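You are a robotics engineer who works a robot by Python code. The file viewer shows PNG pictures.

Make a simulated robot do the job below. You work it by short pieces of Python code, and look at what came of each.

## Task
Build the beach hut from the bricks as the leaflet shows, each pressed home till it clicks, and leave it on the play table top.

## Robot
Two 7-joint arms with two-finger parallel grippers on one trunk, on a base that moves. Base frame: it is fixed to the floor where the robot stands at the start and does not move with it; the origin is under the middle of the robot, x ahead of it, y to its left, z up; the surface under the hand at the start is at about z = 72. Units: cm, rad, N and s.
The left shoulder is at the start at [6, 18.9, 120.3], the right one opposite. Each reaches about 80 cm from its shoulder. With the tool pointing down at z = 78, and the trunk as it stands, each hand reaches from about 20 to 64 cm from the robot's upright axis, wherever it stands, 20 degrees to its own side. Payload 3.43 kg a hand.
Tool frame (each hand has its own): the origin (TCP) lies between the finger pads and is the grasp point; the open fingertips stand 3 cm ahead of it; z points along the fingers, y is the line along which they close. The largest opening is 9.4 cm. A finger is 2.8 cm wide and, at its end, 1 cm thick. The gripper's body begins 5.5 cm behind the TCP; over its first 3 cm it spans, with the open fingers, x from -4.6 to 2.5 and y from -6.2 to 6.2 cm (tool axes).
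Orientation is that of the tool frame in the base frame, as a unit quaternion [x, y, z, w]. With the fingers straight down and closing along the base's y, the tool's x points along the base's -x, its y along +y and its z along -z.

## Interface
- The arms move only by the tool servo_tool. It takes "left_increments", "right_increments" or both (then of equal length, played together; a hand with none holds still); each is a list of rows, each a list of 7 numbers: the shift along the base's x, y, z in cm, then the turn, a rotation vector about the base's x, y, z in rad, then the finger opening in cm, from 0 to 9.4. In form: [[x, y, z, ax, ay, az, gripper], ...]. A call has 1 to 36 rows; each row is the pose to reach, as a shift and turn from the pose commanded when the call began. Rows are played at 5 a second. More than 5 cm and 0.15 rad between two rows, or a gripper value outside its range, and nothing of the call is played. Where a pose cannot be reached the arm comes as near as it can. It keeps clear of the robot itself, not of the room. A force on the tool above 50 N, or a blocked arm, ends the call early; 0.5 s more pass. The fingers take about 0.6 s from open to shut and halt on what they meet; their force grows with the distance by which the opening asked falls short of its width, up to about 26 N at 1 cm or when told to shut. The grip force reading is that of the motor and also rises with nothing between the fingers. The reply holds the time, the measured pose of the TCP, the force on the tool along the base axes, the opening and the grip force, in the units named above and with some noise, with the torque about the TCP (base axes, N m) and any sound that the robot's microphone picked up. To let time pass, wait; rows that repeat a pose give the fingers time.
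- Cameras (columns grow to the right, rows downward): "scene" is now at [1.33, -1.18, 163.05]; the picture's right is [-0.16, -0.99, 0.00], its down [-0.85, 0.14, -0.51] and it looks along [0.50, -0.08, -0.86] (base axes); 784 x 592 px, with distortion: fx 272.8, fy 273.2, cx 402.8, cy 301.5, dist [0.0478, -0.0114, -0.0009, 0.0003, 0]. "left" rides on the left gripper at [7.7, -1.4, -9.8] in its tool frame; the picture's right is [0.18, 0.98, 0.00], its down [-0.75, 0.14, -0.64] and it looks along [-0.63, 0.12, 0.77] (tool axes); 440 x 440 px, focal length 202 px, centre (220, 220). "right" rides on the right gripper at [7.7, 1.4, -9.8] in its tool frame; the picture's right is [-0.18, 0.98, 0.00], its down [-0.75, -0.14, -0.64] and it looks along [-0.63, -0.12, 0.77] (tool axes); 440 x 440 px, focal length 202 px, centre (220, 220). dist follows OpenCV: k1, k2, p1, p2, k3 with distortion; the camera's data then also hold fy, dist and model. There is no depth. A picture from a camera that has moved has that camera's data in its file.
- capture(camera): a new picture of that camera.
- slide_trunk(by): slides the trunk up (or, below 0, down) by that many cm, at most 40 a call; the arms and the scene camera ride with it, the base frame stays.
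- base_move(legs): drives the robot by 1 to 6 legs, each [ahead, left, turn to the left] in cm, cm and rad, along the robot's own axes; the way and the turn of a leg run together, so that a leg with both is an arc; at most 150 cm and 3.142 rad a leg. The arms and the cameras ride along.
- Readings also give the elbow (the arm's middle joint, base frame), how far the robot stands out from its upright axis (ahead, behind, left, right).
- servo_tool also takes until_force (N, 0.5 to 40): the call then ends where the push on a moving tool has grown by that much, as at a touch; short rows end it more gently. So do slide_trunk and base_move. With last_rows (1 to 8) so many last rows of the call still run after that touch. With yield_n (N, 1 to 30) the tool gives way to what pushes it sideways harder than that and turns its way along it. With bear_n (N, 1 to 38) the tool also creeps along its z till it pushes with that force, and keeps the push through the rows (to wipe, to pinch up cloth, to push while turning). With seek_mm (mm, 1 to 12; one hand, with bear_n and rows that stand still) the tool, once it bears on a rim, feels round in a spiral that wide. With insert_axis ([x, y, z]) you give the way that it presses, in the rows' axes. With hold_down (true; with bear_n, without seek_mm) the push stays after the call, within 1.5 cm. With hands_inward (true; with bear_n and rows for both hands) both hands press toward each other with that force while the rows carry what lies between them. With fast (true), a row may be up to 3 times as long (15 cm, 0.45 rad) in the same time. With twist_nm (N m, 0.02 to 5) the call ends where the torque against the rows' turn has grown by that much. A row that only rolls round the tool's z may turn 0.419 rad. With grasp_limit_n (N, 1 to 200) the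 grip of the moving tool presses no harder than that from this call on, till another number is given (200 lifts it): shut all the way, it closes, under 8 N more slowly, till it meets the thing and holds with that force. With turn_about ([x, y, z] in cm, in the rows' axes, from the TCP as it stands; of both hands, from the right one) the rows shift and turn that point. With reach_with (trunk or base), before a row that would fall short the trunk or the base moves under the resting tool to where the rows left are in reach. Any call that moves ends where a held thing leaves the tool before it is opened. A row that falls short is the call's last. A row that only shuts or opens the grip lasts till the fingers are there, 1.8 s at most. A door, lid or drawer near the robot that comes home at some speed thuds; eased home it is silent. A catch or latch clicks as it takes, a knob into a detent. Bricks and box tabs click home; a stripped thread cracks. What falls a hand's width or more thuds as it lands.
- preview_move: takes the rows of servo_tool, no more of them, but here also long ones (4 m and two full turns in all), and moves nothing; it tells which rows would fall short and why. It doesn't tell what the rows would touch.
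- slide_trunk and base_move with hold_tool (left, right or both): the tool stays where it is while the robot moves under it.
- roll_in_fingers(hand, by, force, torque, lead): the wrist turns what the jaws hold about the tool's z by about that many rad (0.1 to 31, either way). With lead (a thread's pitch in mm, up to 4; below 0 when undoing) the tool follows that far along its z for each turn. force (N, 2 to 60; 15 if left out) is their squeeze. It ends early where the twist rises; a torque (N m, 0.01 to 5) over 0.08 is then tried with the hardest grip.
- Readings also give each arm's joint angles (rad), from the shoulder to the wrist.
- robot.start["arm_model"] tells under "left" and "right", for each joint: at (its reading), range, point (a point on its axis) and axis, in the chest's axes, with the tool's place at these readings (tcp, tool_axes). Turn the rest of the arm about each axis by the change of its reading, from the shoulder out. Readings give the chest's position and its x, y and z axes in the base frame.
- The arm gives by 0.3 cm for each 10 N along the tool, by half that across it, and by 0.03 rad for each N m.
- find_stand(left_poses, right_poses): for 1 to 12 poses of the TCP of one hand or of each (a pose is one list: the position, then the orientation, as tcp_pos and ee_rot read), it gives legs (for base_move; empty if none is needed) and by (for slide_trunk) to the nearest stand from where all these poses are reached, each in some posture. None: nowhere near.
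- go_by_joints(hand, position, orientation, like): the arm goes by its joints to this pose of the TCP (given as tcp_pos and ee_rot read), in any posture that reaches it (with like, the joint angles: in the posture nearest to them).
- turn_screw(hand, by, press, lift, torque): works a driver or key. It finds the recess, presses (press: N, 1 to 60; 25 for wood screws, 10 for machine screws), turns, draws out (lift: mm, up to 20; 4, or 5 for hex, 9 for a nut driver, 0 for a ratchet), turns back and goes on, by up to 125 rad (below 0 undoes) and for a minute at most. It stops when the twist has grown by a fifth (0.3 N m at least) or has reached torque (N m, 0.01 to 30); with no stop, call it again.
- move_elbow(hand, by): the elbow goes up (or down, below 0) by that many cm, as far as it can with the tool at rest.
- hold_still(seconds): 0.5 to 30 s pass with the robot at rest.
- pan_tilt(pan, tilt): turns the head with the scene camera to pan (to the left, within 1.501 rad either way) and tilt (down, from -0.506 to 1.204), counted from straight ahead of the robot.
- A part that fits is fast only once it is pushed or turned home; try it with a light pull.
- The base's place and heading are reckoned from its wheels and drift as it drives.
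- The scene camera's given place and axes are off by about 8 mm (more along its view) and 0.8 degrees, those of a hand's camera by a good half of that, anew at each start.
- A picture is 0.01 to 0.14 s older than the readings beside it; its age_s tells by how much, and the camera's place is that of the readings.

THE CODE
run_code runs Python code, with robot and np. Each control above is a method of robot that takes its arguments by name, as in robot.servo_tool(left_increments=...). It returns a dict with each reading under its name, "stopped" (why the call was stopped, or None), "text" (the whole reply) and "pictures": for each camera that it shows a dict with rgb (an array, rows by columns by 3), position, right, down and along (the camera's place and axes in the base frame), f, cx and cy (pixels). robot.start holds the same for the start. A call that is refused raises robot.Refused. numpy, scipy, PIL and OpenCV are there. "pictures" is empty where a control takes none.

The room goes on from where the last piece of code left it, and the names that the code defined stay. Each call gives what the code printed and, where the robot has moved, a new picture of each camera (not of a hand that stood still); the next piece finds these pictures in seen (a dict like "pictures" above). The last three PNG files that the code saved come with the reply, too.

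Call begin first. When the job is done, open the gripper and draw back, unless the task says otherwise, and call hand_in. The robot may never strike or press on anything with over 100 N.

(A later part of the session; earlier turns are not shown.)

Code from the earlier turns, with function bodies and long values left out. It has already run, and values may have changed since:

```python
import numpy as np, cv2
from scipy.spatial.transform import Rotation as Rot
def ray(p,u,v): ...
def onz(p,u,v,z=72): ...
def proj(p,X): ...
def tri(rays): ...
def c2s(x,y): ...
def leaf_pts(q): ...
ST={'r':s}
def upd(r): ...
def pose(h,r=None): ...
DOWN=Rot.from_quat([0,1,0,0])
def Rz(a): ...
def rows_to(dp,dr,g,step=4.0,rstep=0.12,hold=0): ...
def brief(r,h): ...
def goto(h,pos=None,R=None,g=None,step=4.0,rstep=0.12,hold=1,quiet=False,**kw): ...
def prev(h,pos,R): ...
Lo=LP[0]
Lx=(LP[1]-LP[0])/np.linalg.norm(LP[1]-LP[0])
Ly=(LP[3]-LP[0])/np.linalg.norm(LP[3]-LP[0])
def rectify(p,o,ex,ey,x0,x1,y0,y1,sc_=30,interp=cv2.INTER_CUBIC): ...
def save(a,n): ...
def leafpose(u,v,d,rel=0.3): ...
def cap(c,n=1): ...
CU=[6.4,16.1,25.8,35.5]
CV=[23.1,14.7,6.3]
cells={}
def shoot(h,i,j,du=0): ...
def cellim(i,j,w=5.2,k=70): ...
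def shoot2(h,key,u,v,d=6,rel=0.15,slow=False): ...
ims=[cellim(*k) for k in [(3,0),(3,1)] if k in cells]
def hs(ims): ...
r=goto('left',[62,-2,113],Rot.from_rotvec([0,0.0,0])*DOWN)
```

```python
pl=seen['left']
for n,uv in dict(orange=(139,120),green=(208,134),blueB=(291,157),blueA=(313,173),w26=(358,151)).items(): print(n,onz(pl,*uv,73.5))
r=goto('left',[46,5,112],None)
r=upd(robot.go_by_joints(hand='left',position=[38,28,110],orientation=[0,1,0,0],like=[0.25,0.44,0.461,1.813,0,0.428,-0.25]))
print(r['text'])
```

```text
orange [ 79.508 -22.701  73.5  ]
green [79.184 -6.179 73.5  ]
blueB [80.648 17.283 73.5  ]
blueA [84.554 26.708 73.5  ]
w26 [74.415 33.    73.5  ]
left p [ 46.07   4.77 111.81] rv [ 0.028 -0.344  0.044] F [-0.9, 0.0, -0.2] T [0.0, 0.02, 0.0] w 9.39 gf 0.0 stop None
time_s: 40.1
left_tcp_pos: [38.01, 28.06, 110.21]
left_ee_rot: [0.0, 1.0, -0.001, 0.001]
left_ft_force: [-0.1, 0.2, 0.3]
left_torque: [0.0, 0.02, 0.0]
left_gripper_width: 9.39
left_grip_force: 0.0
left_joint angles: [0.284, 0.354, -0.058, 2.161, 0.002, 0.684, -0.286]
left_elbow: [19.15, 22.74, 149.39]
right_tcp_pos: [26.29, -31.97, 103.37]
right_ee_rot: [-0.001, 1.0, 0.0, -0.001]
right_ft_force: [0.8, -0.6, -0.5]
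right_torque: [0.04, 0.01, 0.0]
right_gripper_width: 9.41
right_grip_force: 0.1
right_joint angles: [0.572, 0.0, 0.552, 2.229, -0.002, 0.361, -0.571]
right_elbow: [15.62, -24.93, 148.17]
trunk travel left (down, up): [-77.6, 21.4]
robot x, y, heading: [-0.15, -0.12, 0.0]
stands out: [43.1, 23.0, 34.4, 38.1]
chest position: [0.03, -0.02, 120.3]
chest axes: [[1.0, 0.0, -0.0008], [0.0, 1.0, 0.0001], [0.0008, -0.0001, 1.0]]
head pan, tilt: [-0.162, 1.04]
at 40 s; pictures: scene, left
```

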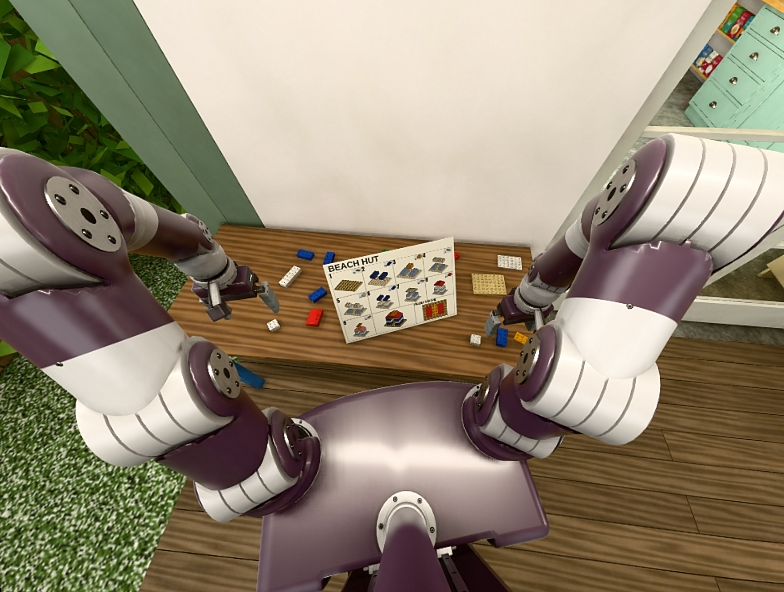

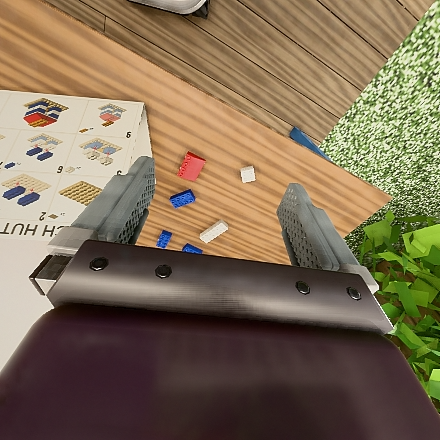

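```python
Rb=Rz(-2.5)*DOWN
print(prev('left',[40,30,105],Rb)); print(prev('left',[40,30,105],Rz(2.5)*DOWN))
r=goto('left',[42,30,105],Rb)
print(r['left_joint angles'])
p=cap('left',2)
save(cv2.resize(p['rgb'][::-1,::-1],None,fx=2,fy=2,interpolation=cv2.INTER_CUBIC),'a.png')
```

```text
every row is in reach
every row is in reach
left p [ 42.03  29.98 104.76] rv [ 0.    -0.005 -2.494] F [0.4, 1.2, -0.9] T [0.01, -0.02, -0.04] w 9.39 gf 0.1 stop None
[0.3, 0.525, 0.033, 1.979, 0.005, 0.6, -2.8]
at 45 s; pictures: scene, left, a.png
```

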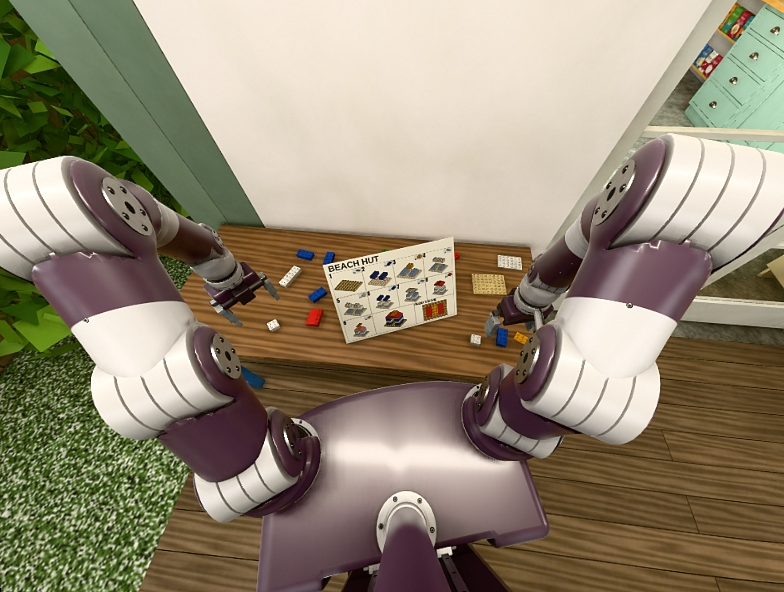

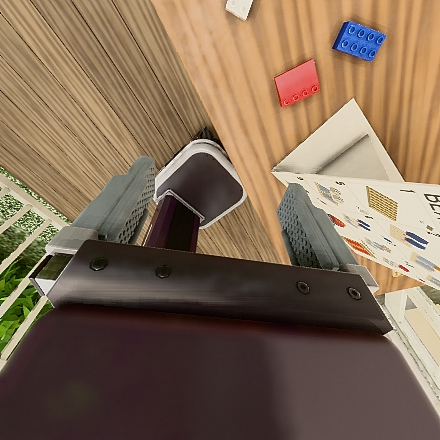

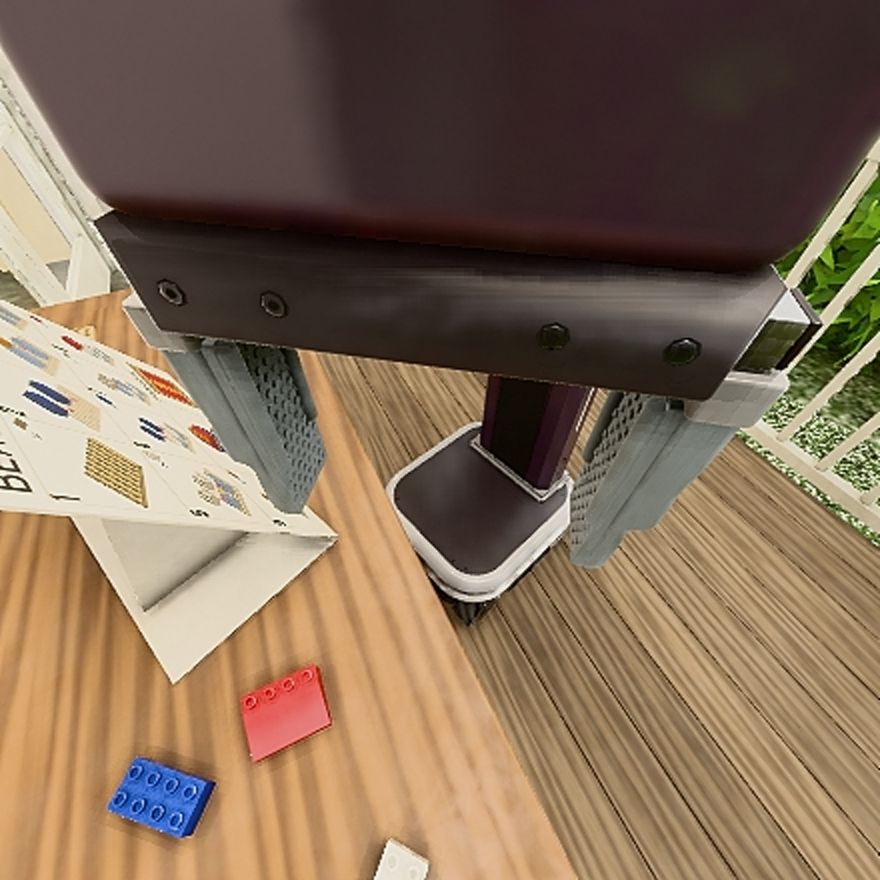

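```python
goto('left',[30,32,104],DOWN)
r=upd(robot.base_move(legs=[[0,0,-0.24]]))
print(r['text'])
Y0=-0.24
def ab(a,b,z=0): return Rz(Y0).apply([a,b,z])
def toab(p): return Rz(-Y0).apply(p)
print(toab(pose('left')[0]),toab(pose('right')[0]))
```

```text
left p [ 29.89  31.95 104.04] rv [-0.002  0.004 -0.006] F [0.7, 0.8, 0.2] T [0.02, 0.01, 0.02] w 9.39 gf 0.1 stop None
time_s: 51.3
left_tcp_pos: [36.54, 23.84, 104.11]
left_ee_rot: [0.125, 0.992, 0.0, -0.002]
left_ft_force: [-0.4, -1.5, -0.2]
left_torque: [-0.01, 0.0, -0.03]
left_gripper_width: 9.39
left_grip_force: 0.1
left_joint angles: [0.501, 0.26, 0.185, 2.321, 0.003, 0.38, -0.511]
left_elbow: [23.72, 20.58, 148.35]
right_tcp_pos: [17.83, -37.29, 103.17]
right_ee_rot: [0.12, 0.993, 0.001, 0.0]
right_ft_force: [-0.2, 0.6, -0.1]
right_torque: [0.02, -0.01, -0.02]
right_gripper_width: 9.41
right_grip_force: 0.1
right_joint angles: [0.574, 0.0, 0.553, 2.231, 0.002, 0.36, -0.574]
right_elbow: [9.05, -27.95, 147.99]
trunk travel left (down, up): [-77.6, 21.4]
robot x, y, heading: [0.07, -0.01, -0.241]
stands out: [35.2, 26.1, 38.1, 38.1]
chest position: [0.13, -0.11, 120.31]
chest axes: [[0.9711, -0.2387, -0.0007], [0.2387, 0.9711, 0.0004], [0.0006, -0.0006, 1.0]]
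head pan, tilt: [-0.162, 1.04]
[ 29.826  31.842 104.11 ] [ 26.183 -31.983 103.17 ]
at 51 s; pictures: scene, right, left
```

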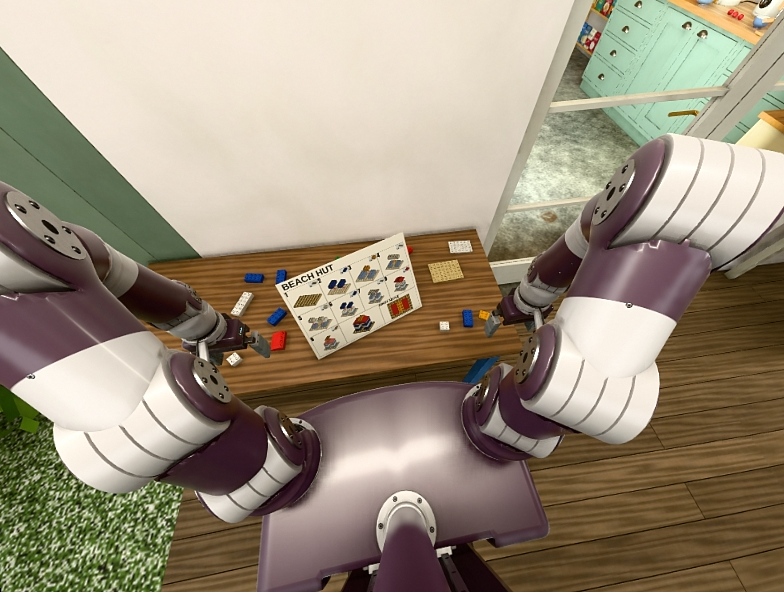

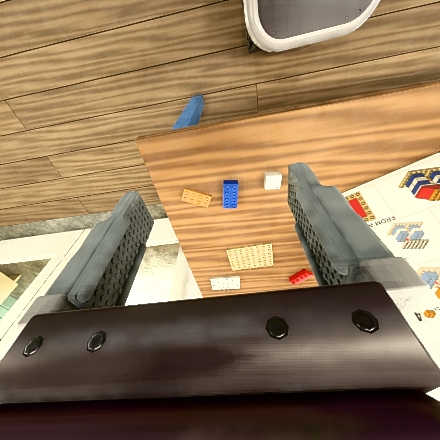

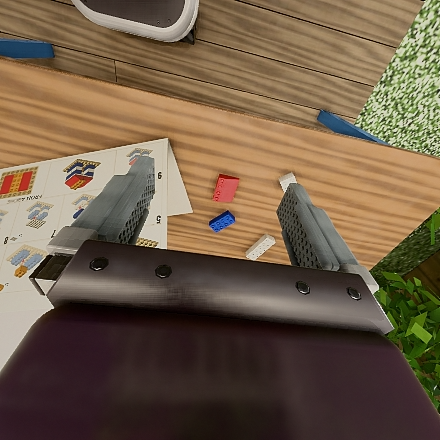

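```python
pr,pl=seen['right'],seen['left']
print('leg R',toab(onz(pr,198,96,0)),toab(onz(pl,53,50,0)))
print('leg L',toab(onz(pl,320,116,0)))
print('base corner',[toab(onz(pr,u,v,22)) for u,v in [(290,45),(243,10),(350,33)]], toab(onz(pr,252,54,3)))
print('table',[toab(onz(pr,u,v,72)) for u,v in [(135,139),(440,85)]],toab(onz(pl,440,154,72)))
RD=Rz(Y0)*DOWN
def q(R): return list(map(float,R.as_quat()))
for n,(a,b) in dict(base=(65,-30),wplate=(77,-39),redB=(79,-17),orange=(82.5,-3),blueA=(75,46)).items():
    print(n,robot.find_stand(right_poses=[list(ab(a,b,75))+q(RD),list(ab(a,b,90))+q(RD)])['text'])
```

```text
leg R [ 33.014 -44.019   0.   ] [ 34.182 -40.822   0.   ]
leg L [38.341 85.312  0.   ]
base corner [array([21.508, -6.834, 22.   ]), array([ 10.269, -21.619,  22.   ]), array([22.111, 12.587, 22.   ])] [ 22.082 -17.481   3.   ]
table [array([ 28.64 , -49.591,  72.   ]), array([29.889,  5.284, 72.   ])] [30.62  79.302 72.   ]
base legs: [[15.0, -7.5, 0.0]]
by: -10.0
wplate legs: [[30.0, -7.5, 0.0]]
by: -10.0
redB legs: [[30.0, 0.0, 0.0]]
by: -10.0
orange legs: [[37.5, 15.0, 0.0]]
by: 0.0
blueA legs: [[37.5, 45.0, 0.0]]
by: 0.0
at 51 s; pictures: scene
```

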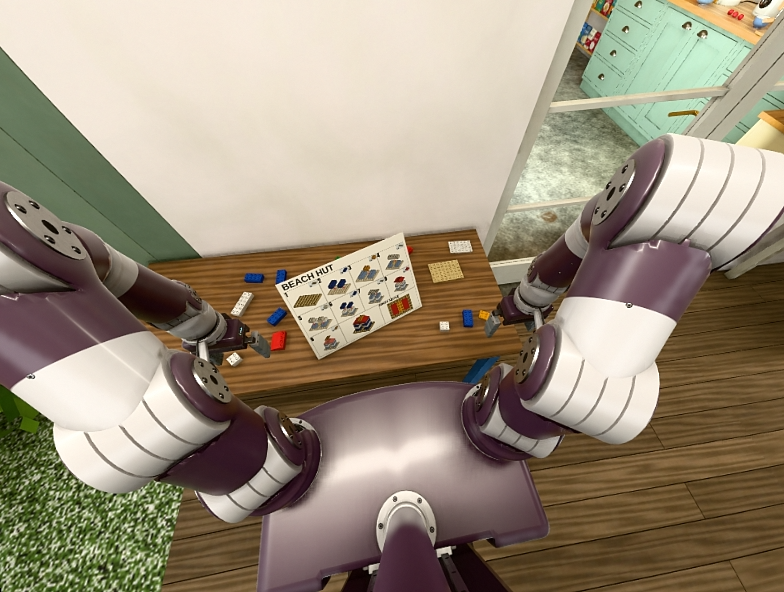

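```python
print('column foot',[onz(p,u,v,25) for u,v in [(168,190),(205,218)]])
goto('left',ab(24,34,108),RD)
goto('right',ab(30,-28,108),RD)
r=upd(robot.base_move(legs=[[18,-6,0]]))
print(r['text'])
```

```text
column foot [array([-9.328, 12.797, 25.   ]), array([ -8.524, -13.268,  25.   ])]
left p [ 31.39  27.42 107.84] rv [-0.006  0.    -0.241] F [0.0, 0.3, 0.2] T [-0.06, 0.0, 0.0] w 9.39 gf 0.1 stop None
right p [ 22.33 -34.23 107.74] rv [ 0.     0.    -0.241] F [0.9, 0.5, 0.2] T [0.0, 0.0, 0.03] w 9.41 gf 0.0 stop None
time_s: 56.7
left_tcp_pos: [48.15, 17.13, 107.75]
left_ee_rot: [0.121, 0.993, -0.003, 0.0]
left_ft_force: [0.8, 0.0, -0.6]
left_torque: [-0.01, 0.01, 0.02]
left_gripper_width: 9.39
left_grip_force: 0.0
left_joint angles: [0.705, 0.068, 0.161, 2.429, 0.009, 0.485, -0.712]
left_elbow: [33.95, 10.37, 150.72]
right_tcp_pos: [38.9, -44.58, 107.65]
right_ee_rot: [0.121, 0.993, 0.0, -0.001]
right_ft_force: [0.6, -0.7, -0.3]
right_torque: [-0.04, 0.01, -0.02]
right_gripper_width: 9.41
right_grip_force: 0.1
right_joint angles: [0.365, -0.042, 0.422, 2.21, 0.0, 0.553, -0.365]
right_elbow: [24.8, -34.73, 149.48]
trunk travel left (down, up): [-77.4, 21.6]
robot x, y, heading: [16.56, -10.32, -0.241]
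stands out: [35.3, 26.0, 40.4, 34.2]
chest position: [16.7, -10.3, 120.07]
chest axes: [[0.9706, -0.2406, -0.0018], [0.2406, 0.9706, 0.0002], [0.0017, -0.0007, 1.0]]
head pan, tilt: [-0.162, 1.04]
at 57 s; pictures: scene, right, left
```

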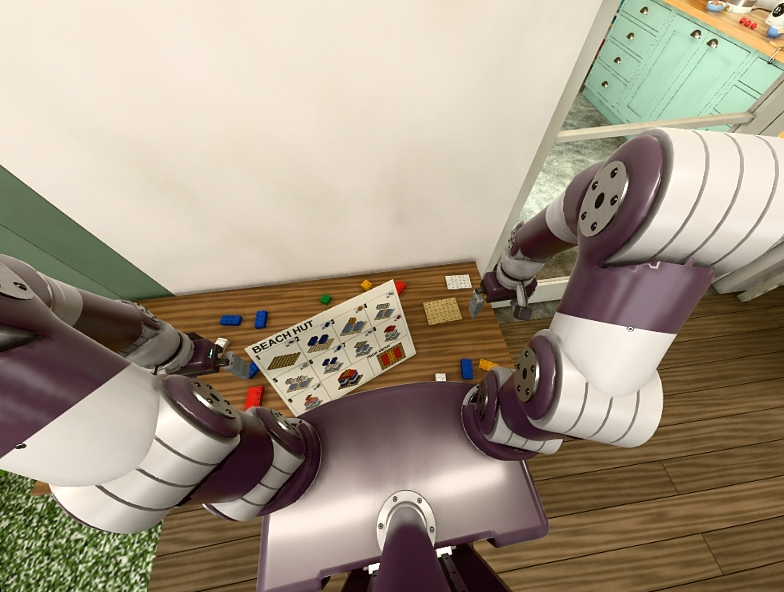

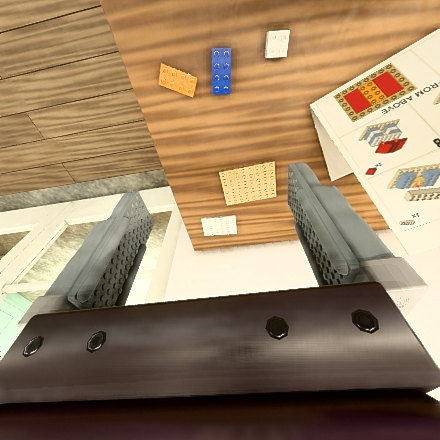

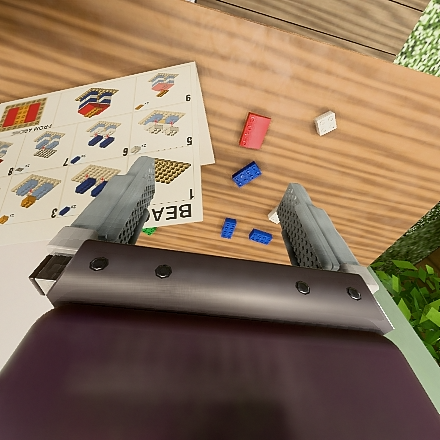

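```python
def up2(p,n='a.png',k=3,box=(0,0,440,320)):
    x0,y0,x1,y1=box
    save(cv2.resize(p['rgb'][y0:y1,x0:x1],None,fx=k,fy=k,interpolation=cv2.INTER_CUBIC),n)
print(prev('right',ab(67,-31,81),RD))
goto('right',ab(62,-34,95),RD)
goto('right',ab(67,-31,81),RD,step=2.5)
p=cap('right',3); up2(p)
print(ST['r']['right_joint angles'])
```

```text
every row is in reach
right p [ 52.08 -47.69  95.27] rv [ 0.     0.002 -0.243] F [0.7, 0.1, -0.3] T [0.03, 0.04, -0.01] w 9.41 gf 0.1 stop None
right p [ 57.74 -46.12  80.87] rv [-0.004 -0.002 -0.235] F [0.0, 0.2, -0.1] T [0.0, -0.02, 0.02] w 9.41 gf 0.1 stop None
[0.141, 1.063, 0.445, 1.262, -0.003, 0.368, -0.145]
at 60 s; pictures: scene, right, a.png
```

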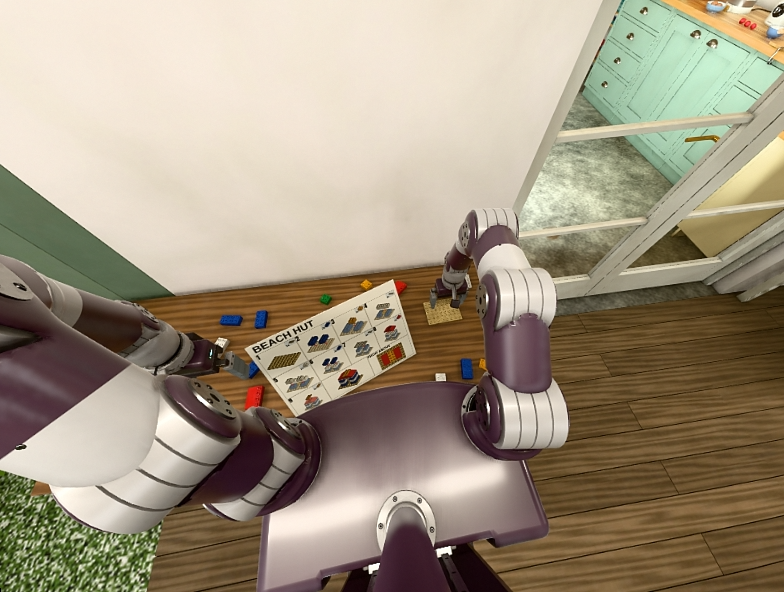

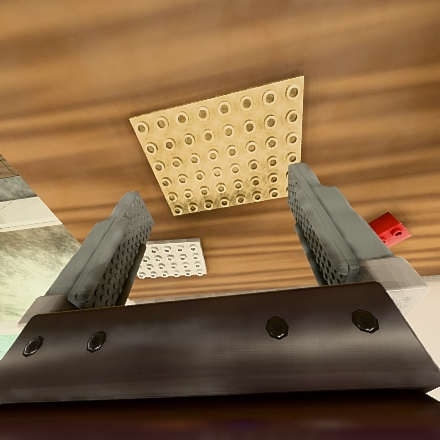

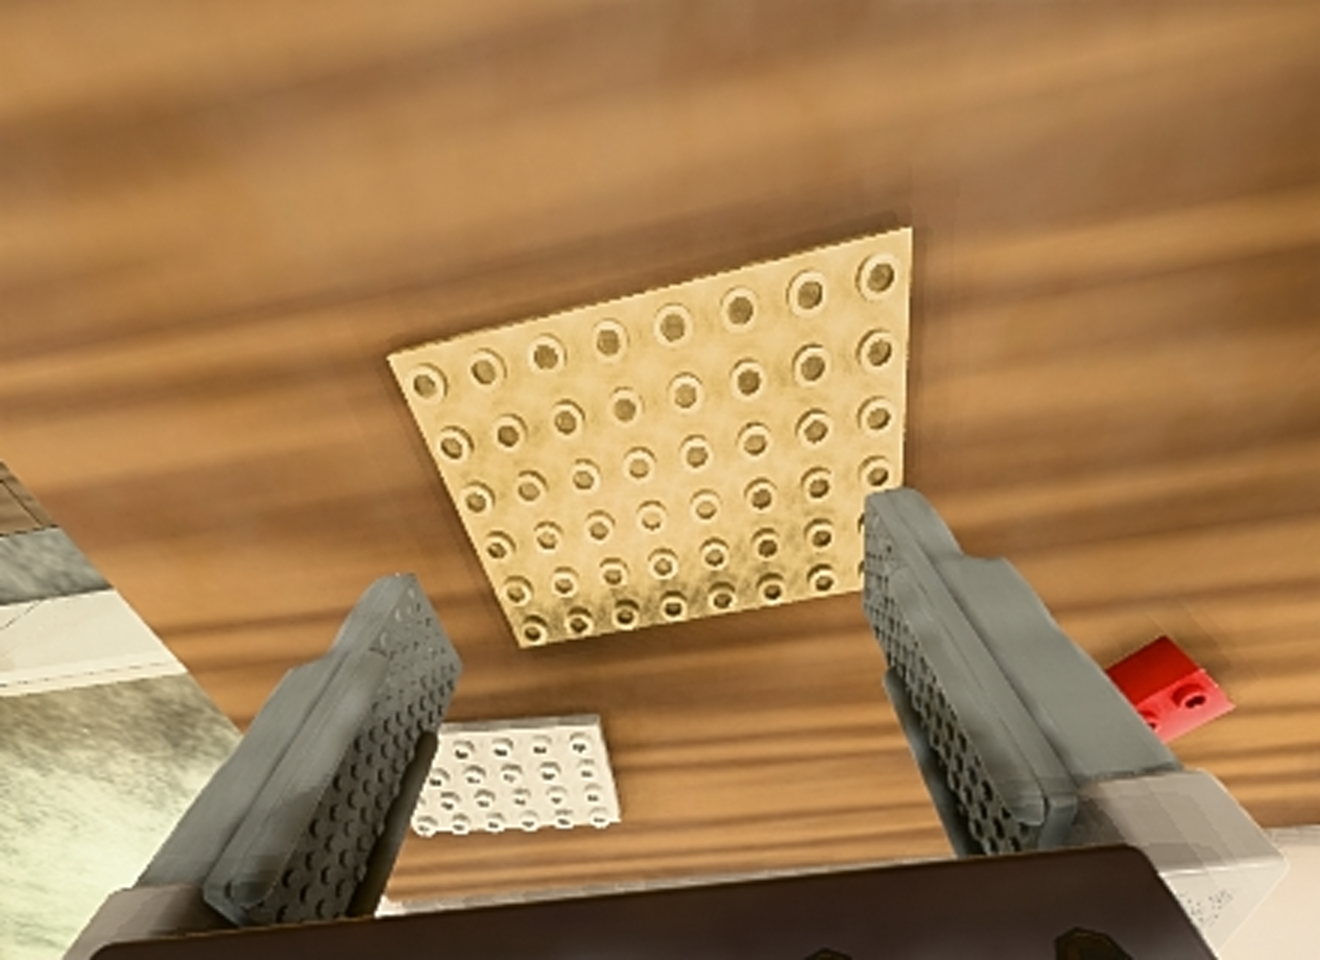

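```python
def camR(p): return np.stack([p['right'],p['down'],p['along']],1)
L=[]
for i in range(6):
    r=upd(robot.hold_still(seconds=0.5)); p=cap('right')
    t,R=pose('right')
    print(t,r['right_ee_rot'],p['position'],p['along'],R.inv().apply(p['position']-t), r['right_joint angles'])
    L.append((R.inv().apply(p['position']-t),R.inv().as_matrix()@camR(p)))
print(np.mean([l[0] for l in L],0)); print(np.round(np.mean([l[1] for l in L],0),4))
print(repr(p['position']), p['along'].tolist(), r['right_tcp_pos'])
```

```text
[ 57.74 -46.13  80.87] [0.117, 0.993, -0.002, 0.001] [ 50.57 -42.94  90.59] [ 0.586 -0.263 -0.766] [ 7.691  1.4   -9.744] [0.141, 1.063, 0.447, 1.264, -0.003, 0.368, -0.147]
[ 57.74 -46.13  80.87] [0.117, 0.993, -0.002, 0.001] [ 50.57 -42.94  90.59] [ 0.586 -0.263 -0.766] [ 7.691  1.4   -9.744] [0.141, 1.063, 0.447, 1.264, -0.003, 0.368, -0.147]
[ 57.74 -46.13  80.87] [0.117, 0.993, -0.002, 0.001] [ 50.57 -42.94  90.59] [ 0.586 -0.263 -0.766] [ 7.691  1.4   -9.744] [0.141, 1.063, 0.447, 1.264, -0.003, 0.368, -0.147]
[ 57.74 -46.13  80.87] [0.117, 0.993, -0.002, 0.001] [ 50.57 -42.94  90.59] [ 0.586 -0.263 -0.766] [ 7.691  1.4   -9.744] [0.141, 1.063, 0.447, 1.264, -0.003, 0.368, -0.147]
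[ 57.74 -46.13  80.87] [0.117, 0.993, -0.002, 0.001] [ 50.57 -42.94  90.59] [ 0.586 -0.263 -0.766] [ 7.691  1.4   -9.744] [0.141, 1.063, 0.447, 1.264, -0.003, 0.368, -0.147]
[ 57.74 -46.13  80.87] [0.117, 0.993, -0.002, 0.001] [ 50.57 -42.94  90.59] [ 0.586 -0.263 -0.766] [ 7.691  1.4   -9.744] [0.141, 1.063, 0.447, 1.264, -0.003, 0.368, -0.147]
[ 7.691  1.4   -9.744]
[[-0.185 -0.755 -0.629]
 [ 0.983 -0.143 -0.117]
 [-0.002 -0.64   0.768]]
array([ 50.57, -42.94,  90.59]) [0.5861, -0.2632, -0.7663] [57.74, -46.13, 80.87]
at 63 s; pictures: scene
```

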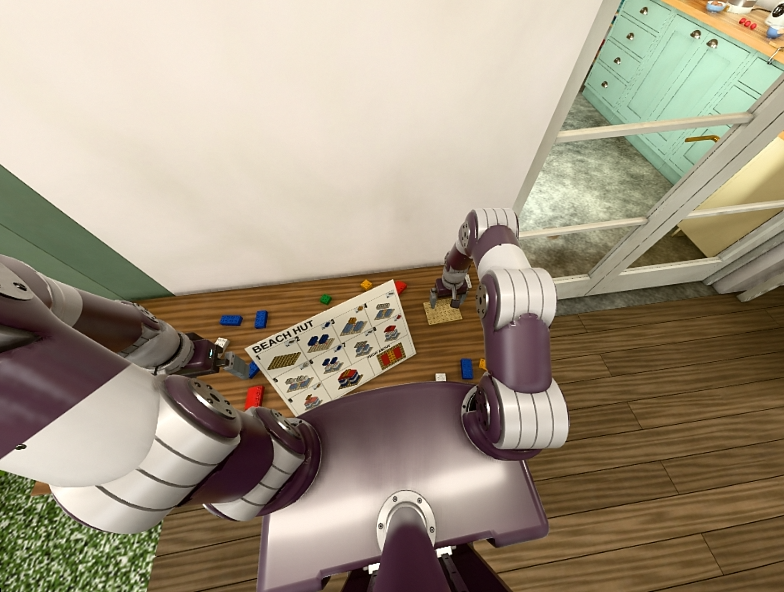

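```python
cal=[]
def calshot(h,pos,R,L):
    t=prev(h,pos,R)
    if 'every row' not in t: print('skip',t[:150]); return
    r=goto(h,pos,R,step=2.5,hold=2,quiet=True)
    p=cap(h,2); p['tcp']=pose(h); L.append(p)
    t,Rr=p['tcp']; print(toab(t),(Rr*RD.inv()).as_rotvec(),Rr.inv().apply(p['position']-t),r['stopped'])
def Ry(yaw,tilt=0,roll=0): return Rz(Y0+yaw)*Rot.from_rotvec([roll,tilt,0])*DOWN
for a,b,z,yaw,tilt in [(67,-31,81,0,0),(66,-31,78,0,0),(66,-32,86,0,0),(66,-31,80,-0.8,0),(66,-31,81,-0.4,0.25),(66,-31,80,0.8,0),(66,-30,78,1.57,0),(66,-30,85,1.57,0),(66,-31,81,1.57,0.3),(66,-29,81,1.57,-0.3),(66,-30,80,2.2,0),(65,-30,80,2.8,0),(66,-30,82,1.2,0),(68,-31,81,0.3,-0.3)]:
    calshot('right',ab(a,b,z),Ry(yaw,tilt),cal)
ims=[c['rgb'][:300] for c in cal]
while len(ims)%4: ims.append(ims[0]*0)
save(np.vstack([np.hstack(ims[i:i+4]) for i in range(0,len(ims),4)]),'a.png')
```

```text
[ 66.895 -31.038  81.03 ] [ 0.008 -0.003 -0.005] [ 7.683  1.456 -9.686] None
[ 65.869 -31.012  77.96 ] [-0.003  0.004 -0.004] [ 7.564  1.427 -9.88 ] None
[ 66.241 -31.857  86.   ] [0.    0.    0.003] [ 7.658  1.384 -9.83 ] None
[ 65.978 -31.036  79.94 ] [-0.003 -0.004 -0.796] [ 7.585  1.41  -9.814] None
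[ 65.813 -31.077  81.14 ] [ 0.107  0.231 -0.396] [ 7.498  1.501 -9.652] None
[ 66.038 -30.857  79.89 ] [0.    0.002 0.799] [ 7.814  1.405 -9.764] None
[ 65.956 -30.105  78.01 ] [0.005 0.002 1.573] [ 7.804  1.407 -9.571] None
[ 66.296 -30.022  84.84 ] [ 0.002 -0.     1.567] [ 7.704  1.414 -9.877] None
[ 65.688 -30.86   80.99 ] [-0.172  0.281  1.552] [ 7.694  1.227 -9.82 ] None
[ 66.095 -29.031  81.09 ] [ 0.168 -0.281  1.563] [ 7.808  1.357 -9.792] None
[ 66.018 -30.018  80.02 ] [-0.001 -0.005  2.198] [ 7.744  1.394 -9.752] None
[ 65.096 -29.996  80.03 ] [0.009 0.002 2.799] [ 7.787  1.629 -9.765] None
[ 65.988 -30.107  81.93 ] [0.001 0.006 1.2  ] [ 7.6    1.361 -9.716] None
[ 67.979 -31.051  81.   ] [-0.03  -0.299  0.296] [ 7.614  1.514 -9.742] None
at 87 s; pictures: scene, right, a.png
```

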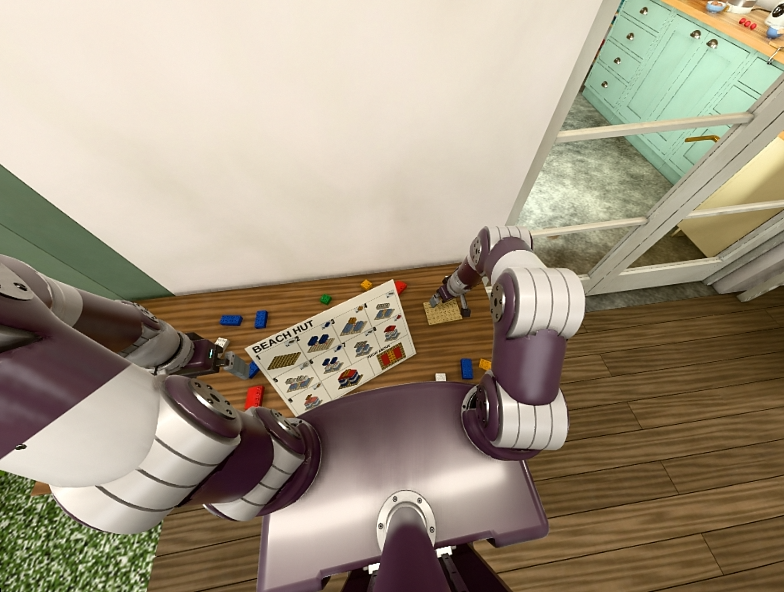

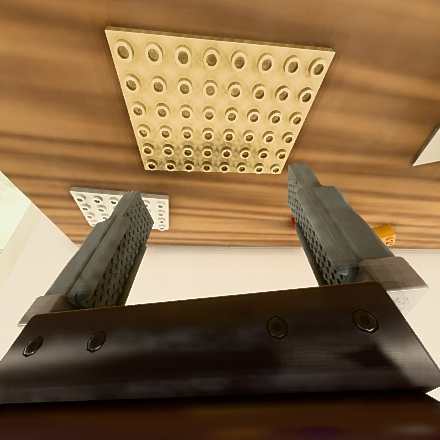

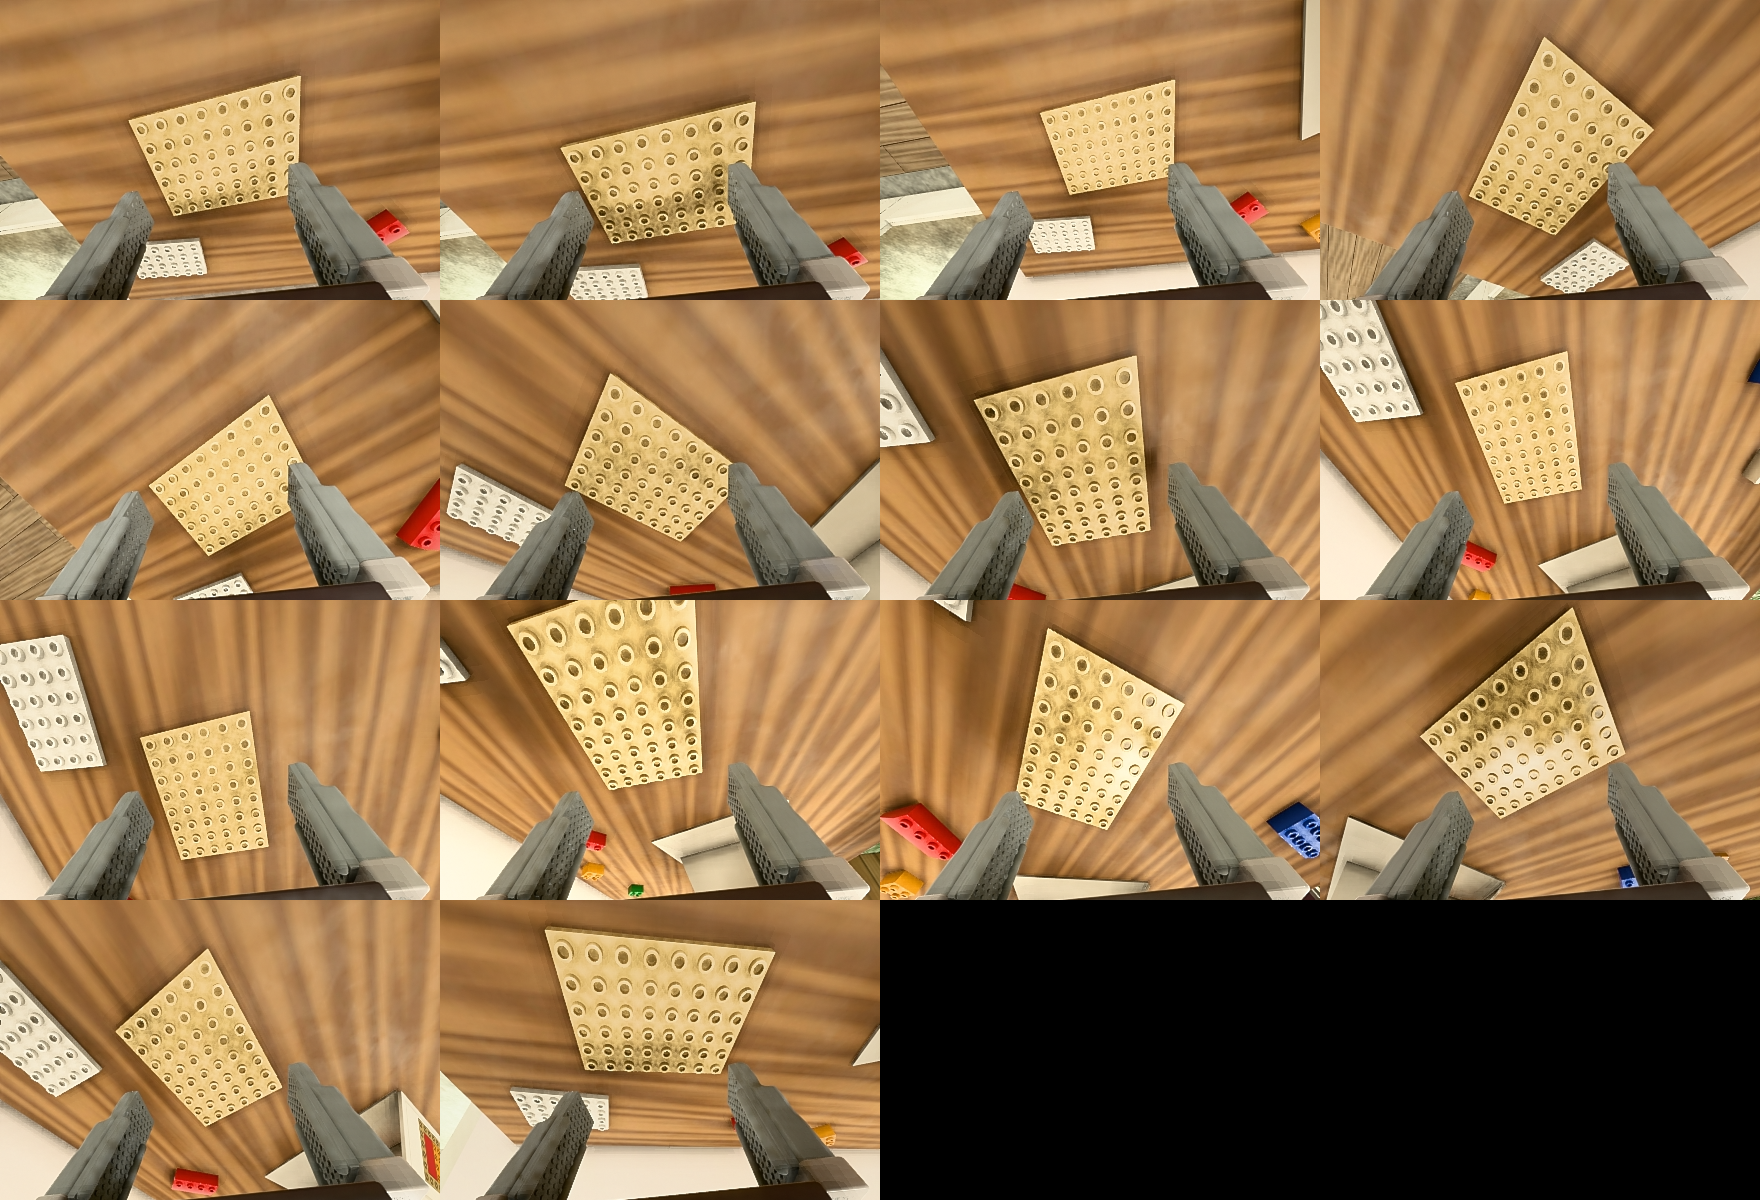

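```python
EA=ab(1,0,0); EB=ab(0,1,0); EZ=np.array([0,0,1.])
def topview(p,c,z,w=8,h=7,k=30,yaw=Y0):
    ex=Rz(yaw).apply([0,-1,0]); ey=Rz(yaw).apply([1,0,0])
    return rectify(p,np.array([c[0],c[1],z]),ex,ey,-w,w,-h,h,k)
ims=[topview(c,ab(65.5,-30.5),73)[:420,:480] for c in cal[:12]]
save(np.vstack([np.hstack(ims[i:i+4]) for i in range(0,len(ims),4)]),'a.png')
save(topview(cal[1],ab(65.5,-30.5),73,k=80),'b.png')
```

```text
at 87 s; pictures: a.png, b.png
```

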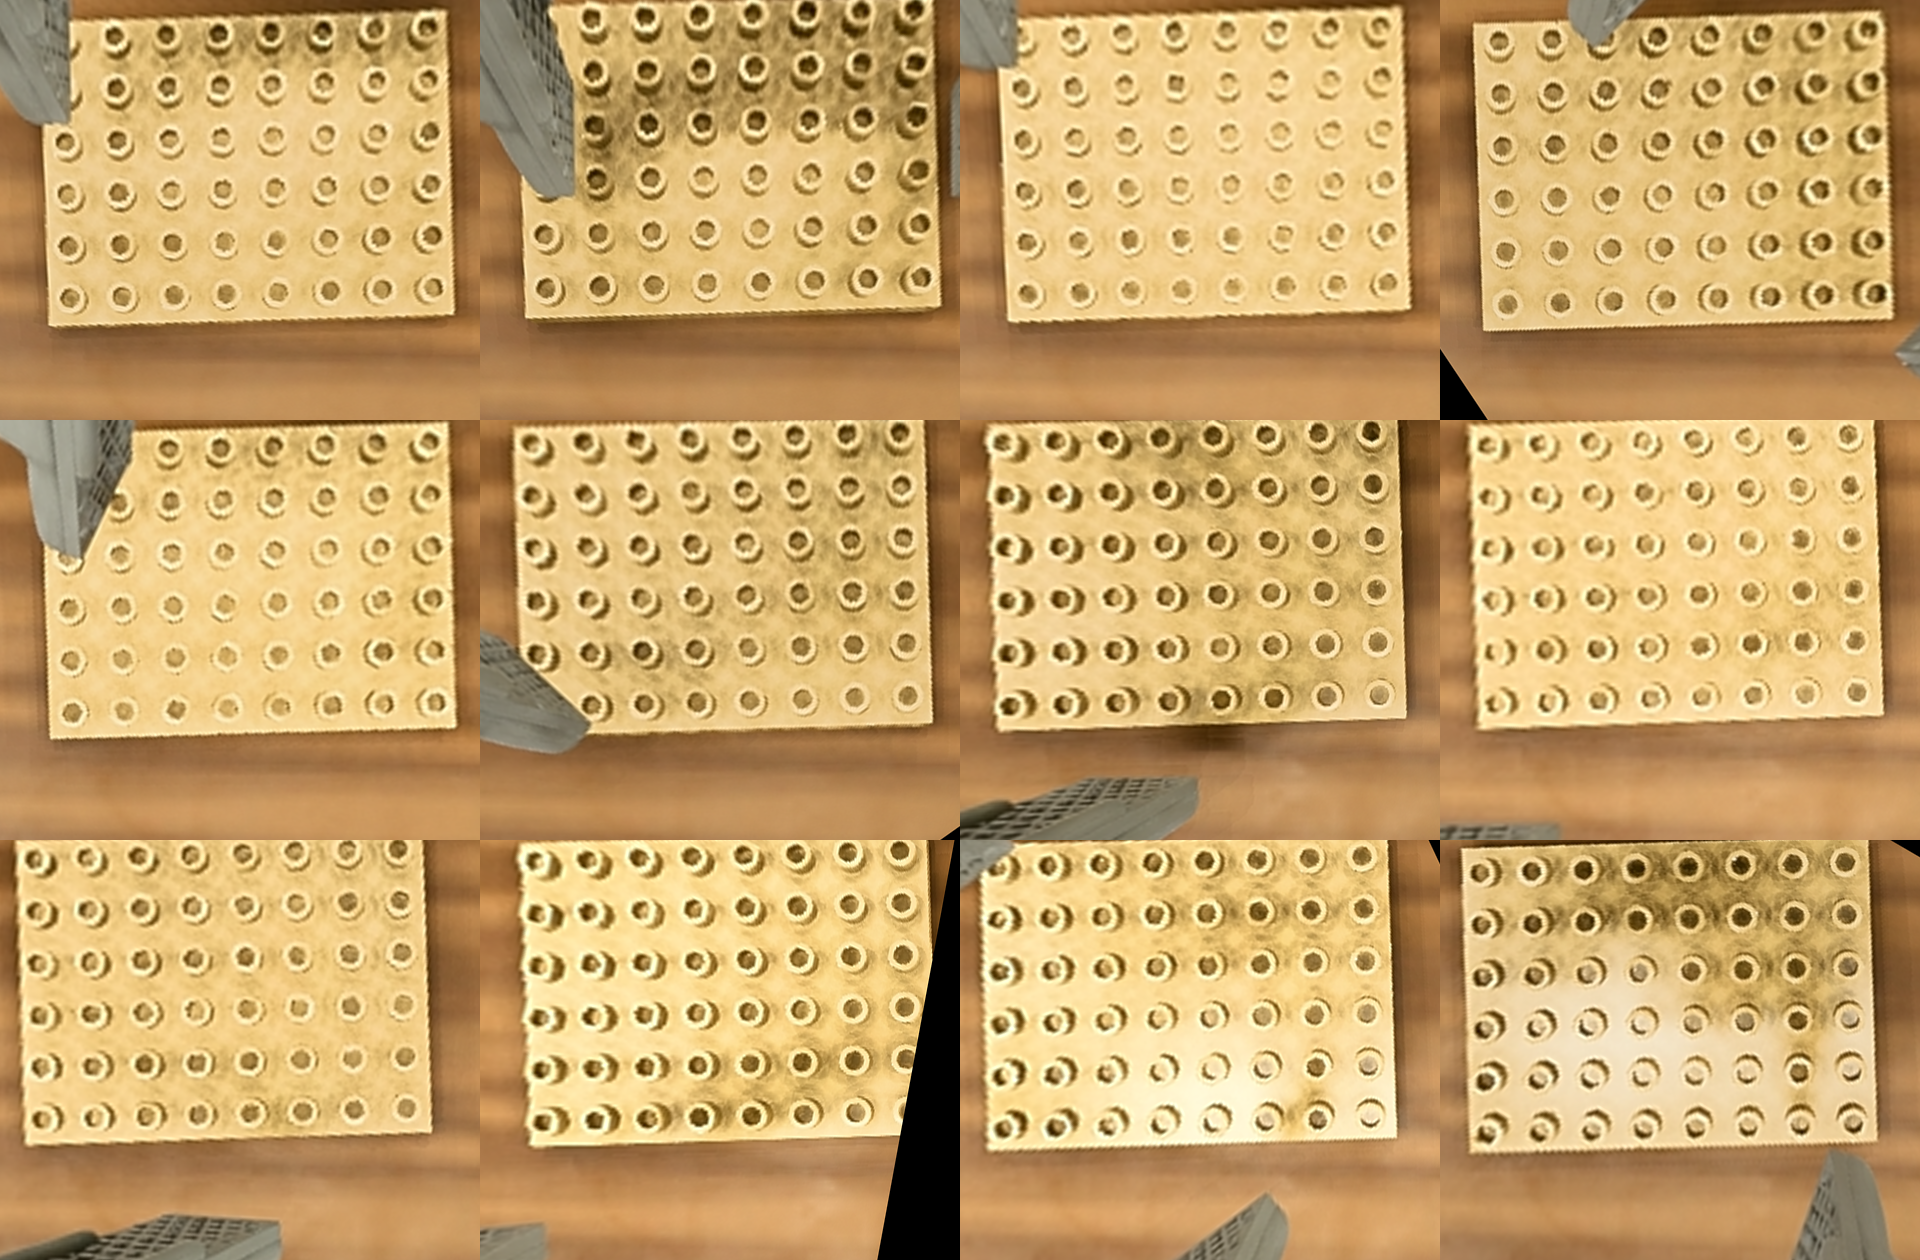

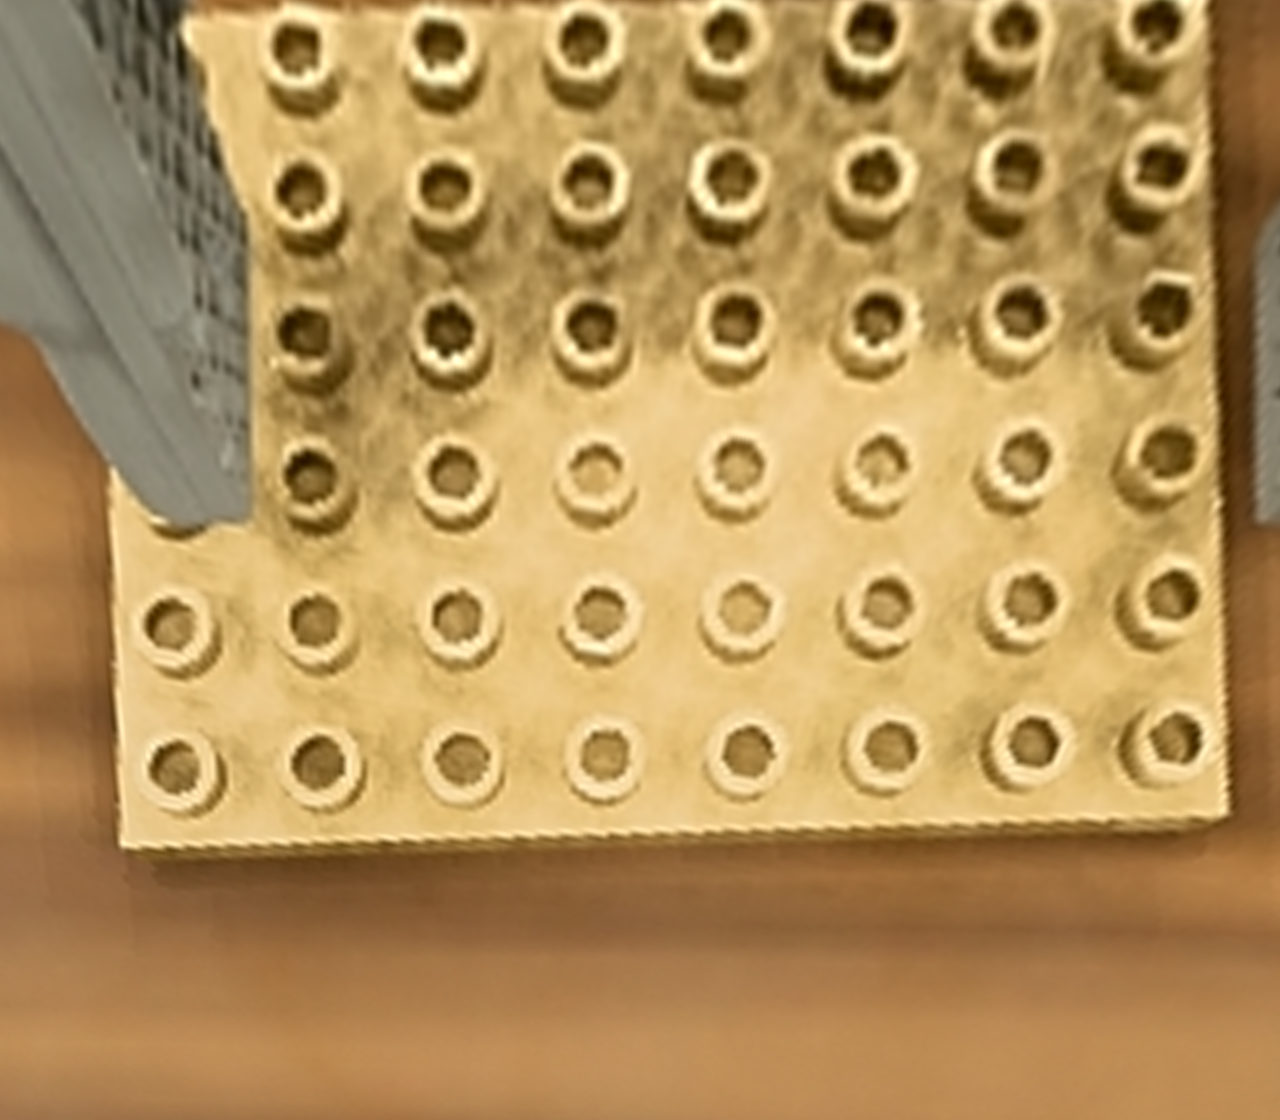

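```python
def ring_t(k,pitch=1.6,ri=0.29,ro=0.46):
    s_=pitch/1.6; n=int(0.5*s_*k); y,x=np.mgrid[-n:n+1,-n:n+1]; r=np.hypot(x,y)/k/s_
    t=np.clip((r-ri)*k*0.5+0.5,0,1)
    m=(r<=ro).astype(np.float32)
    return t.astype(np.float32),m
def gray(im): return im.astype(np.float32).mean(2)
def find_studs(p,W,ex,ey,pitch=1.6,search=0.35,k=40,ch=None):
    """W: predicted stud-top centres (N,3); returns measured points in that plane and scores"""
    t,m=ring_t(k,pitch); n=t.shape[0]//2; h=int(search*k)
    t0=(t-t[m>0].mean())*m; t0/=np.linalg.norm(t0)
    out=[];scs=[]
    g=np.arange(-(n+h),n+h+1)/k
    X,Y=np.meshgrid(g,g)
    G=gray(p['rgb']) if ch is None else p['rgb'][...,ch].astype(np.float32)
    for w in W:
        P3=w+X[...,None]*ex+Y[...,None]*ey
        uv=proj(p,P3.reshape(-1,3)).reshape(X.shape+(2,)).astype(np.float32)
        if uv.min()<1 or uv.max()>438: out.append(w);scs.append(0);continue
        im=cv2.remap(G,uv[...,0],uv[...,1],cv2.INTER_CUBIC)
        num=cv2.matchTemplate(im,t0,cv2.TM_CCORR)
        s1=cv2.matchTemplate(im,m,cv2.TM_CCORR); s2=cv2.matchTemplate(im*im,m,cv2.TM_CCORR)
        c=num/np.sqrt(np.maximum(s2-s1*s1/m.sum(),0)+m.sum()*4)
        j,i=np.unravel_index(np.argmax(c),c.shape); sc_=c[j,i]
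        if 0<i<2*h and 0<j<2*h:
            di=0.5*(c[j,i-1]-c[j,i+1])/(c[j,i-1]-2*c[j,i]+c[j,i+1]); dj=0.5*(c[j-1,i]-c[j+1,i])/(c[j-1,i]-2*c[j,i]+c[j+1,i])
        else: di=dj=0; sc_=0
        out.append(w+(i+di-h)/k*ex+(j+dj-h)/k*ey); scs.append(sc_)
    return np.array(out),np.array(scs)
def grid(nx,ny,pitch=1.6):
    return np.array([[(i-(nx-1)/2)*pitch,(j-(ny-1)/2)*pitch,0] for j in range(ny) for i in range(nx)])
def Rh(yaw): # hut frame: X to the right, Y away from robot
    return Rz(yaw-np.pi/2)
cen=[(250,168),(252,160),(248,165),(248,170),(252,160),(243,158),(235,155),(238,152),(225,145),(235,148),(230,152),(232,156),(240,155),(250,165)]
pit=[1.74,1.77,1.7,1.74,1.74,1.74,1.75,1.7,1.73,1.74,1.72,1.72,1.73,1.73]
for c,(u,v),pt in zip(cal,cen,pit):
    c0=ab(65.5+7-v/30,-30.5+8-u/30,73); Rp=Rh(Y0+0.025)
    G=grid(8,6,pt); W=c0+Rp.apply(G); ex,ey=Rp.apply([1,0,0]),Rp.apply([0,1,0])
    M,S=find_studs(c,W,ex,ey,pt,0.6)
    for it in range(2):
        ok=S>0.6
        H,inl=cv2.findHomography(G[ok,:2],M[ok,:2],cv2.RANSAC,0.1)
        W=np.c_[cv2.perspectiveTransform(G[None,:,:2],H)[0],np.full(48,73.)]
        M,S=find_studs(c,W,ex,ey,pt,0.25)
    e=np.linalg.norm(M-W,axis=1); ok=(S>0.65)&(e<0.08)
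    c['ok']=ok; c['uv']=proj(c,M)
    print(ok.sum(),np.sqrt((e[ok]**2).mean()),toab(W.mean(0)))
```

```text
46 0.009448026865065687 [ 67.098 -30.764  73.   ]
44 0.01023086966193481 [ 67.573 -30.821  73.   ]
47 0.01346369764579543 [ 67.203 -30.627  73.   ]
47 0.009009771509547383 [ 66.948 -30.759  73.   ]
43 0.01191058386369274 [ 67.278 -30.846  73.   ]
47 0.00969383897694913 [ 67.539 -30.457  73.   ]
48 0.0081487551927228 [ 67.554 -30.176  73.   ]
48 0.011346468245361455 [ 67.549 -30.207  73.   ]
48 0.010342315189108857 [ 67.715 -29.822  73.   ]
45 0.0073476284103992096 [ 67.636 -30.522  73.   ]
42 0.010656280046025514 [ 67.412 -29.897  73.   ]
42 0.01081811465310789 [ 67.221 -30.013  73.   ]
48 0.0077616949414254744 [ 67.633 -30.373  73.   ]
48 0.007386544112452454 [ 67.164 -30.695  73.   ]
at 87 s; pictures: none, as the robot has not moved
```

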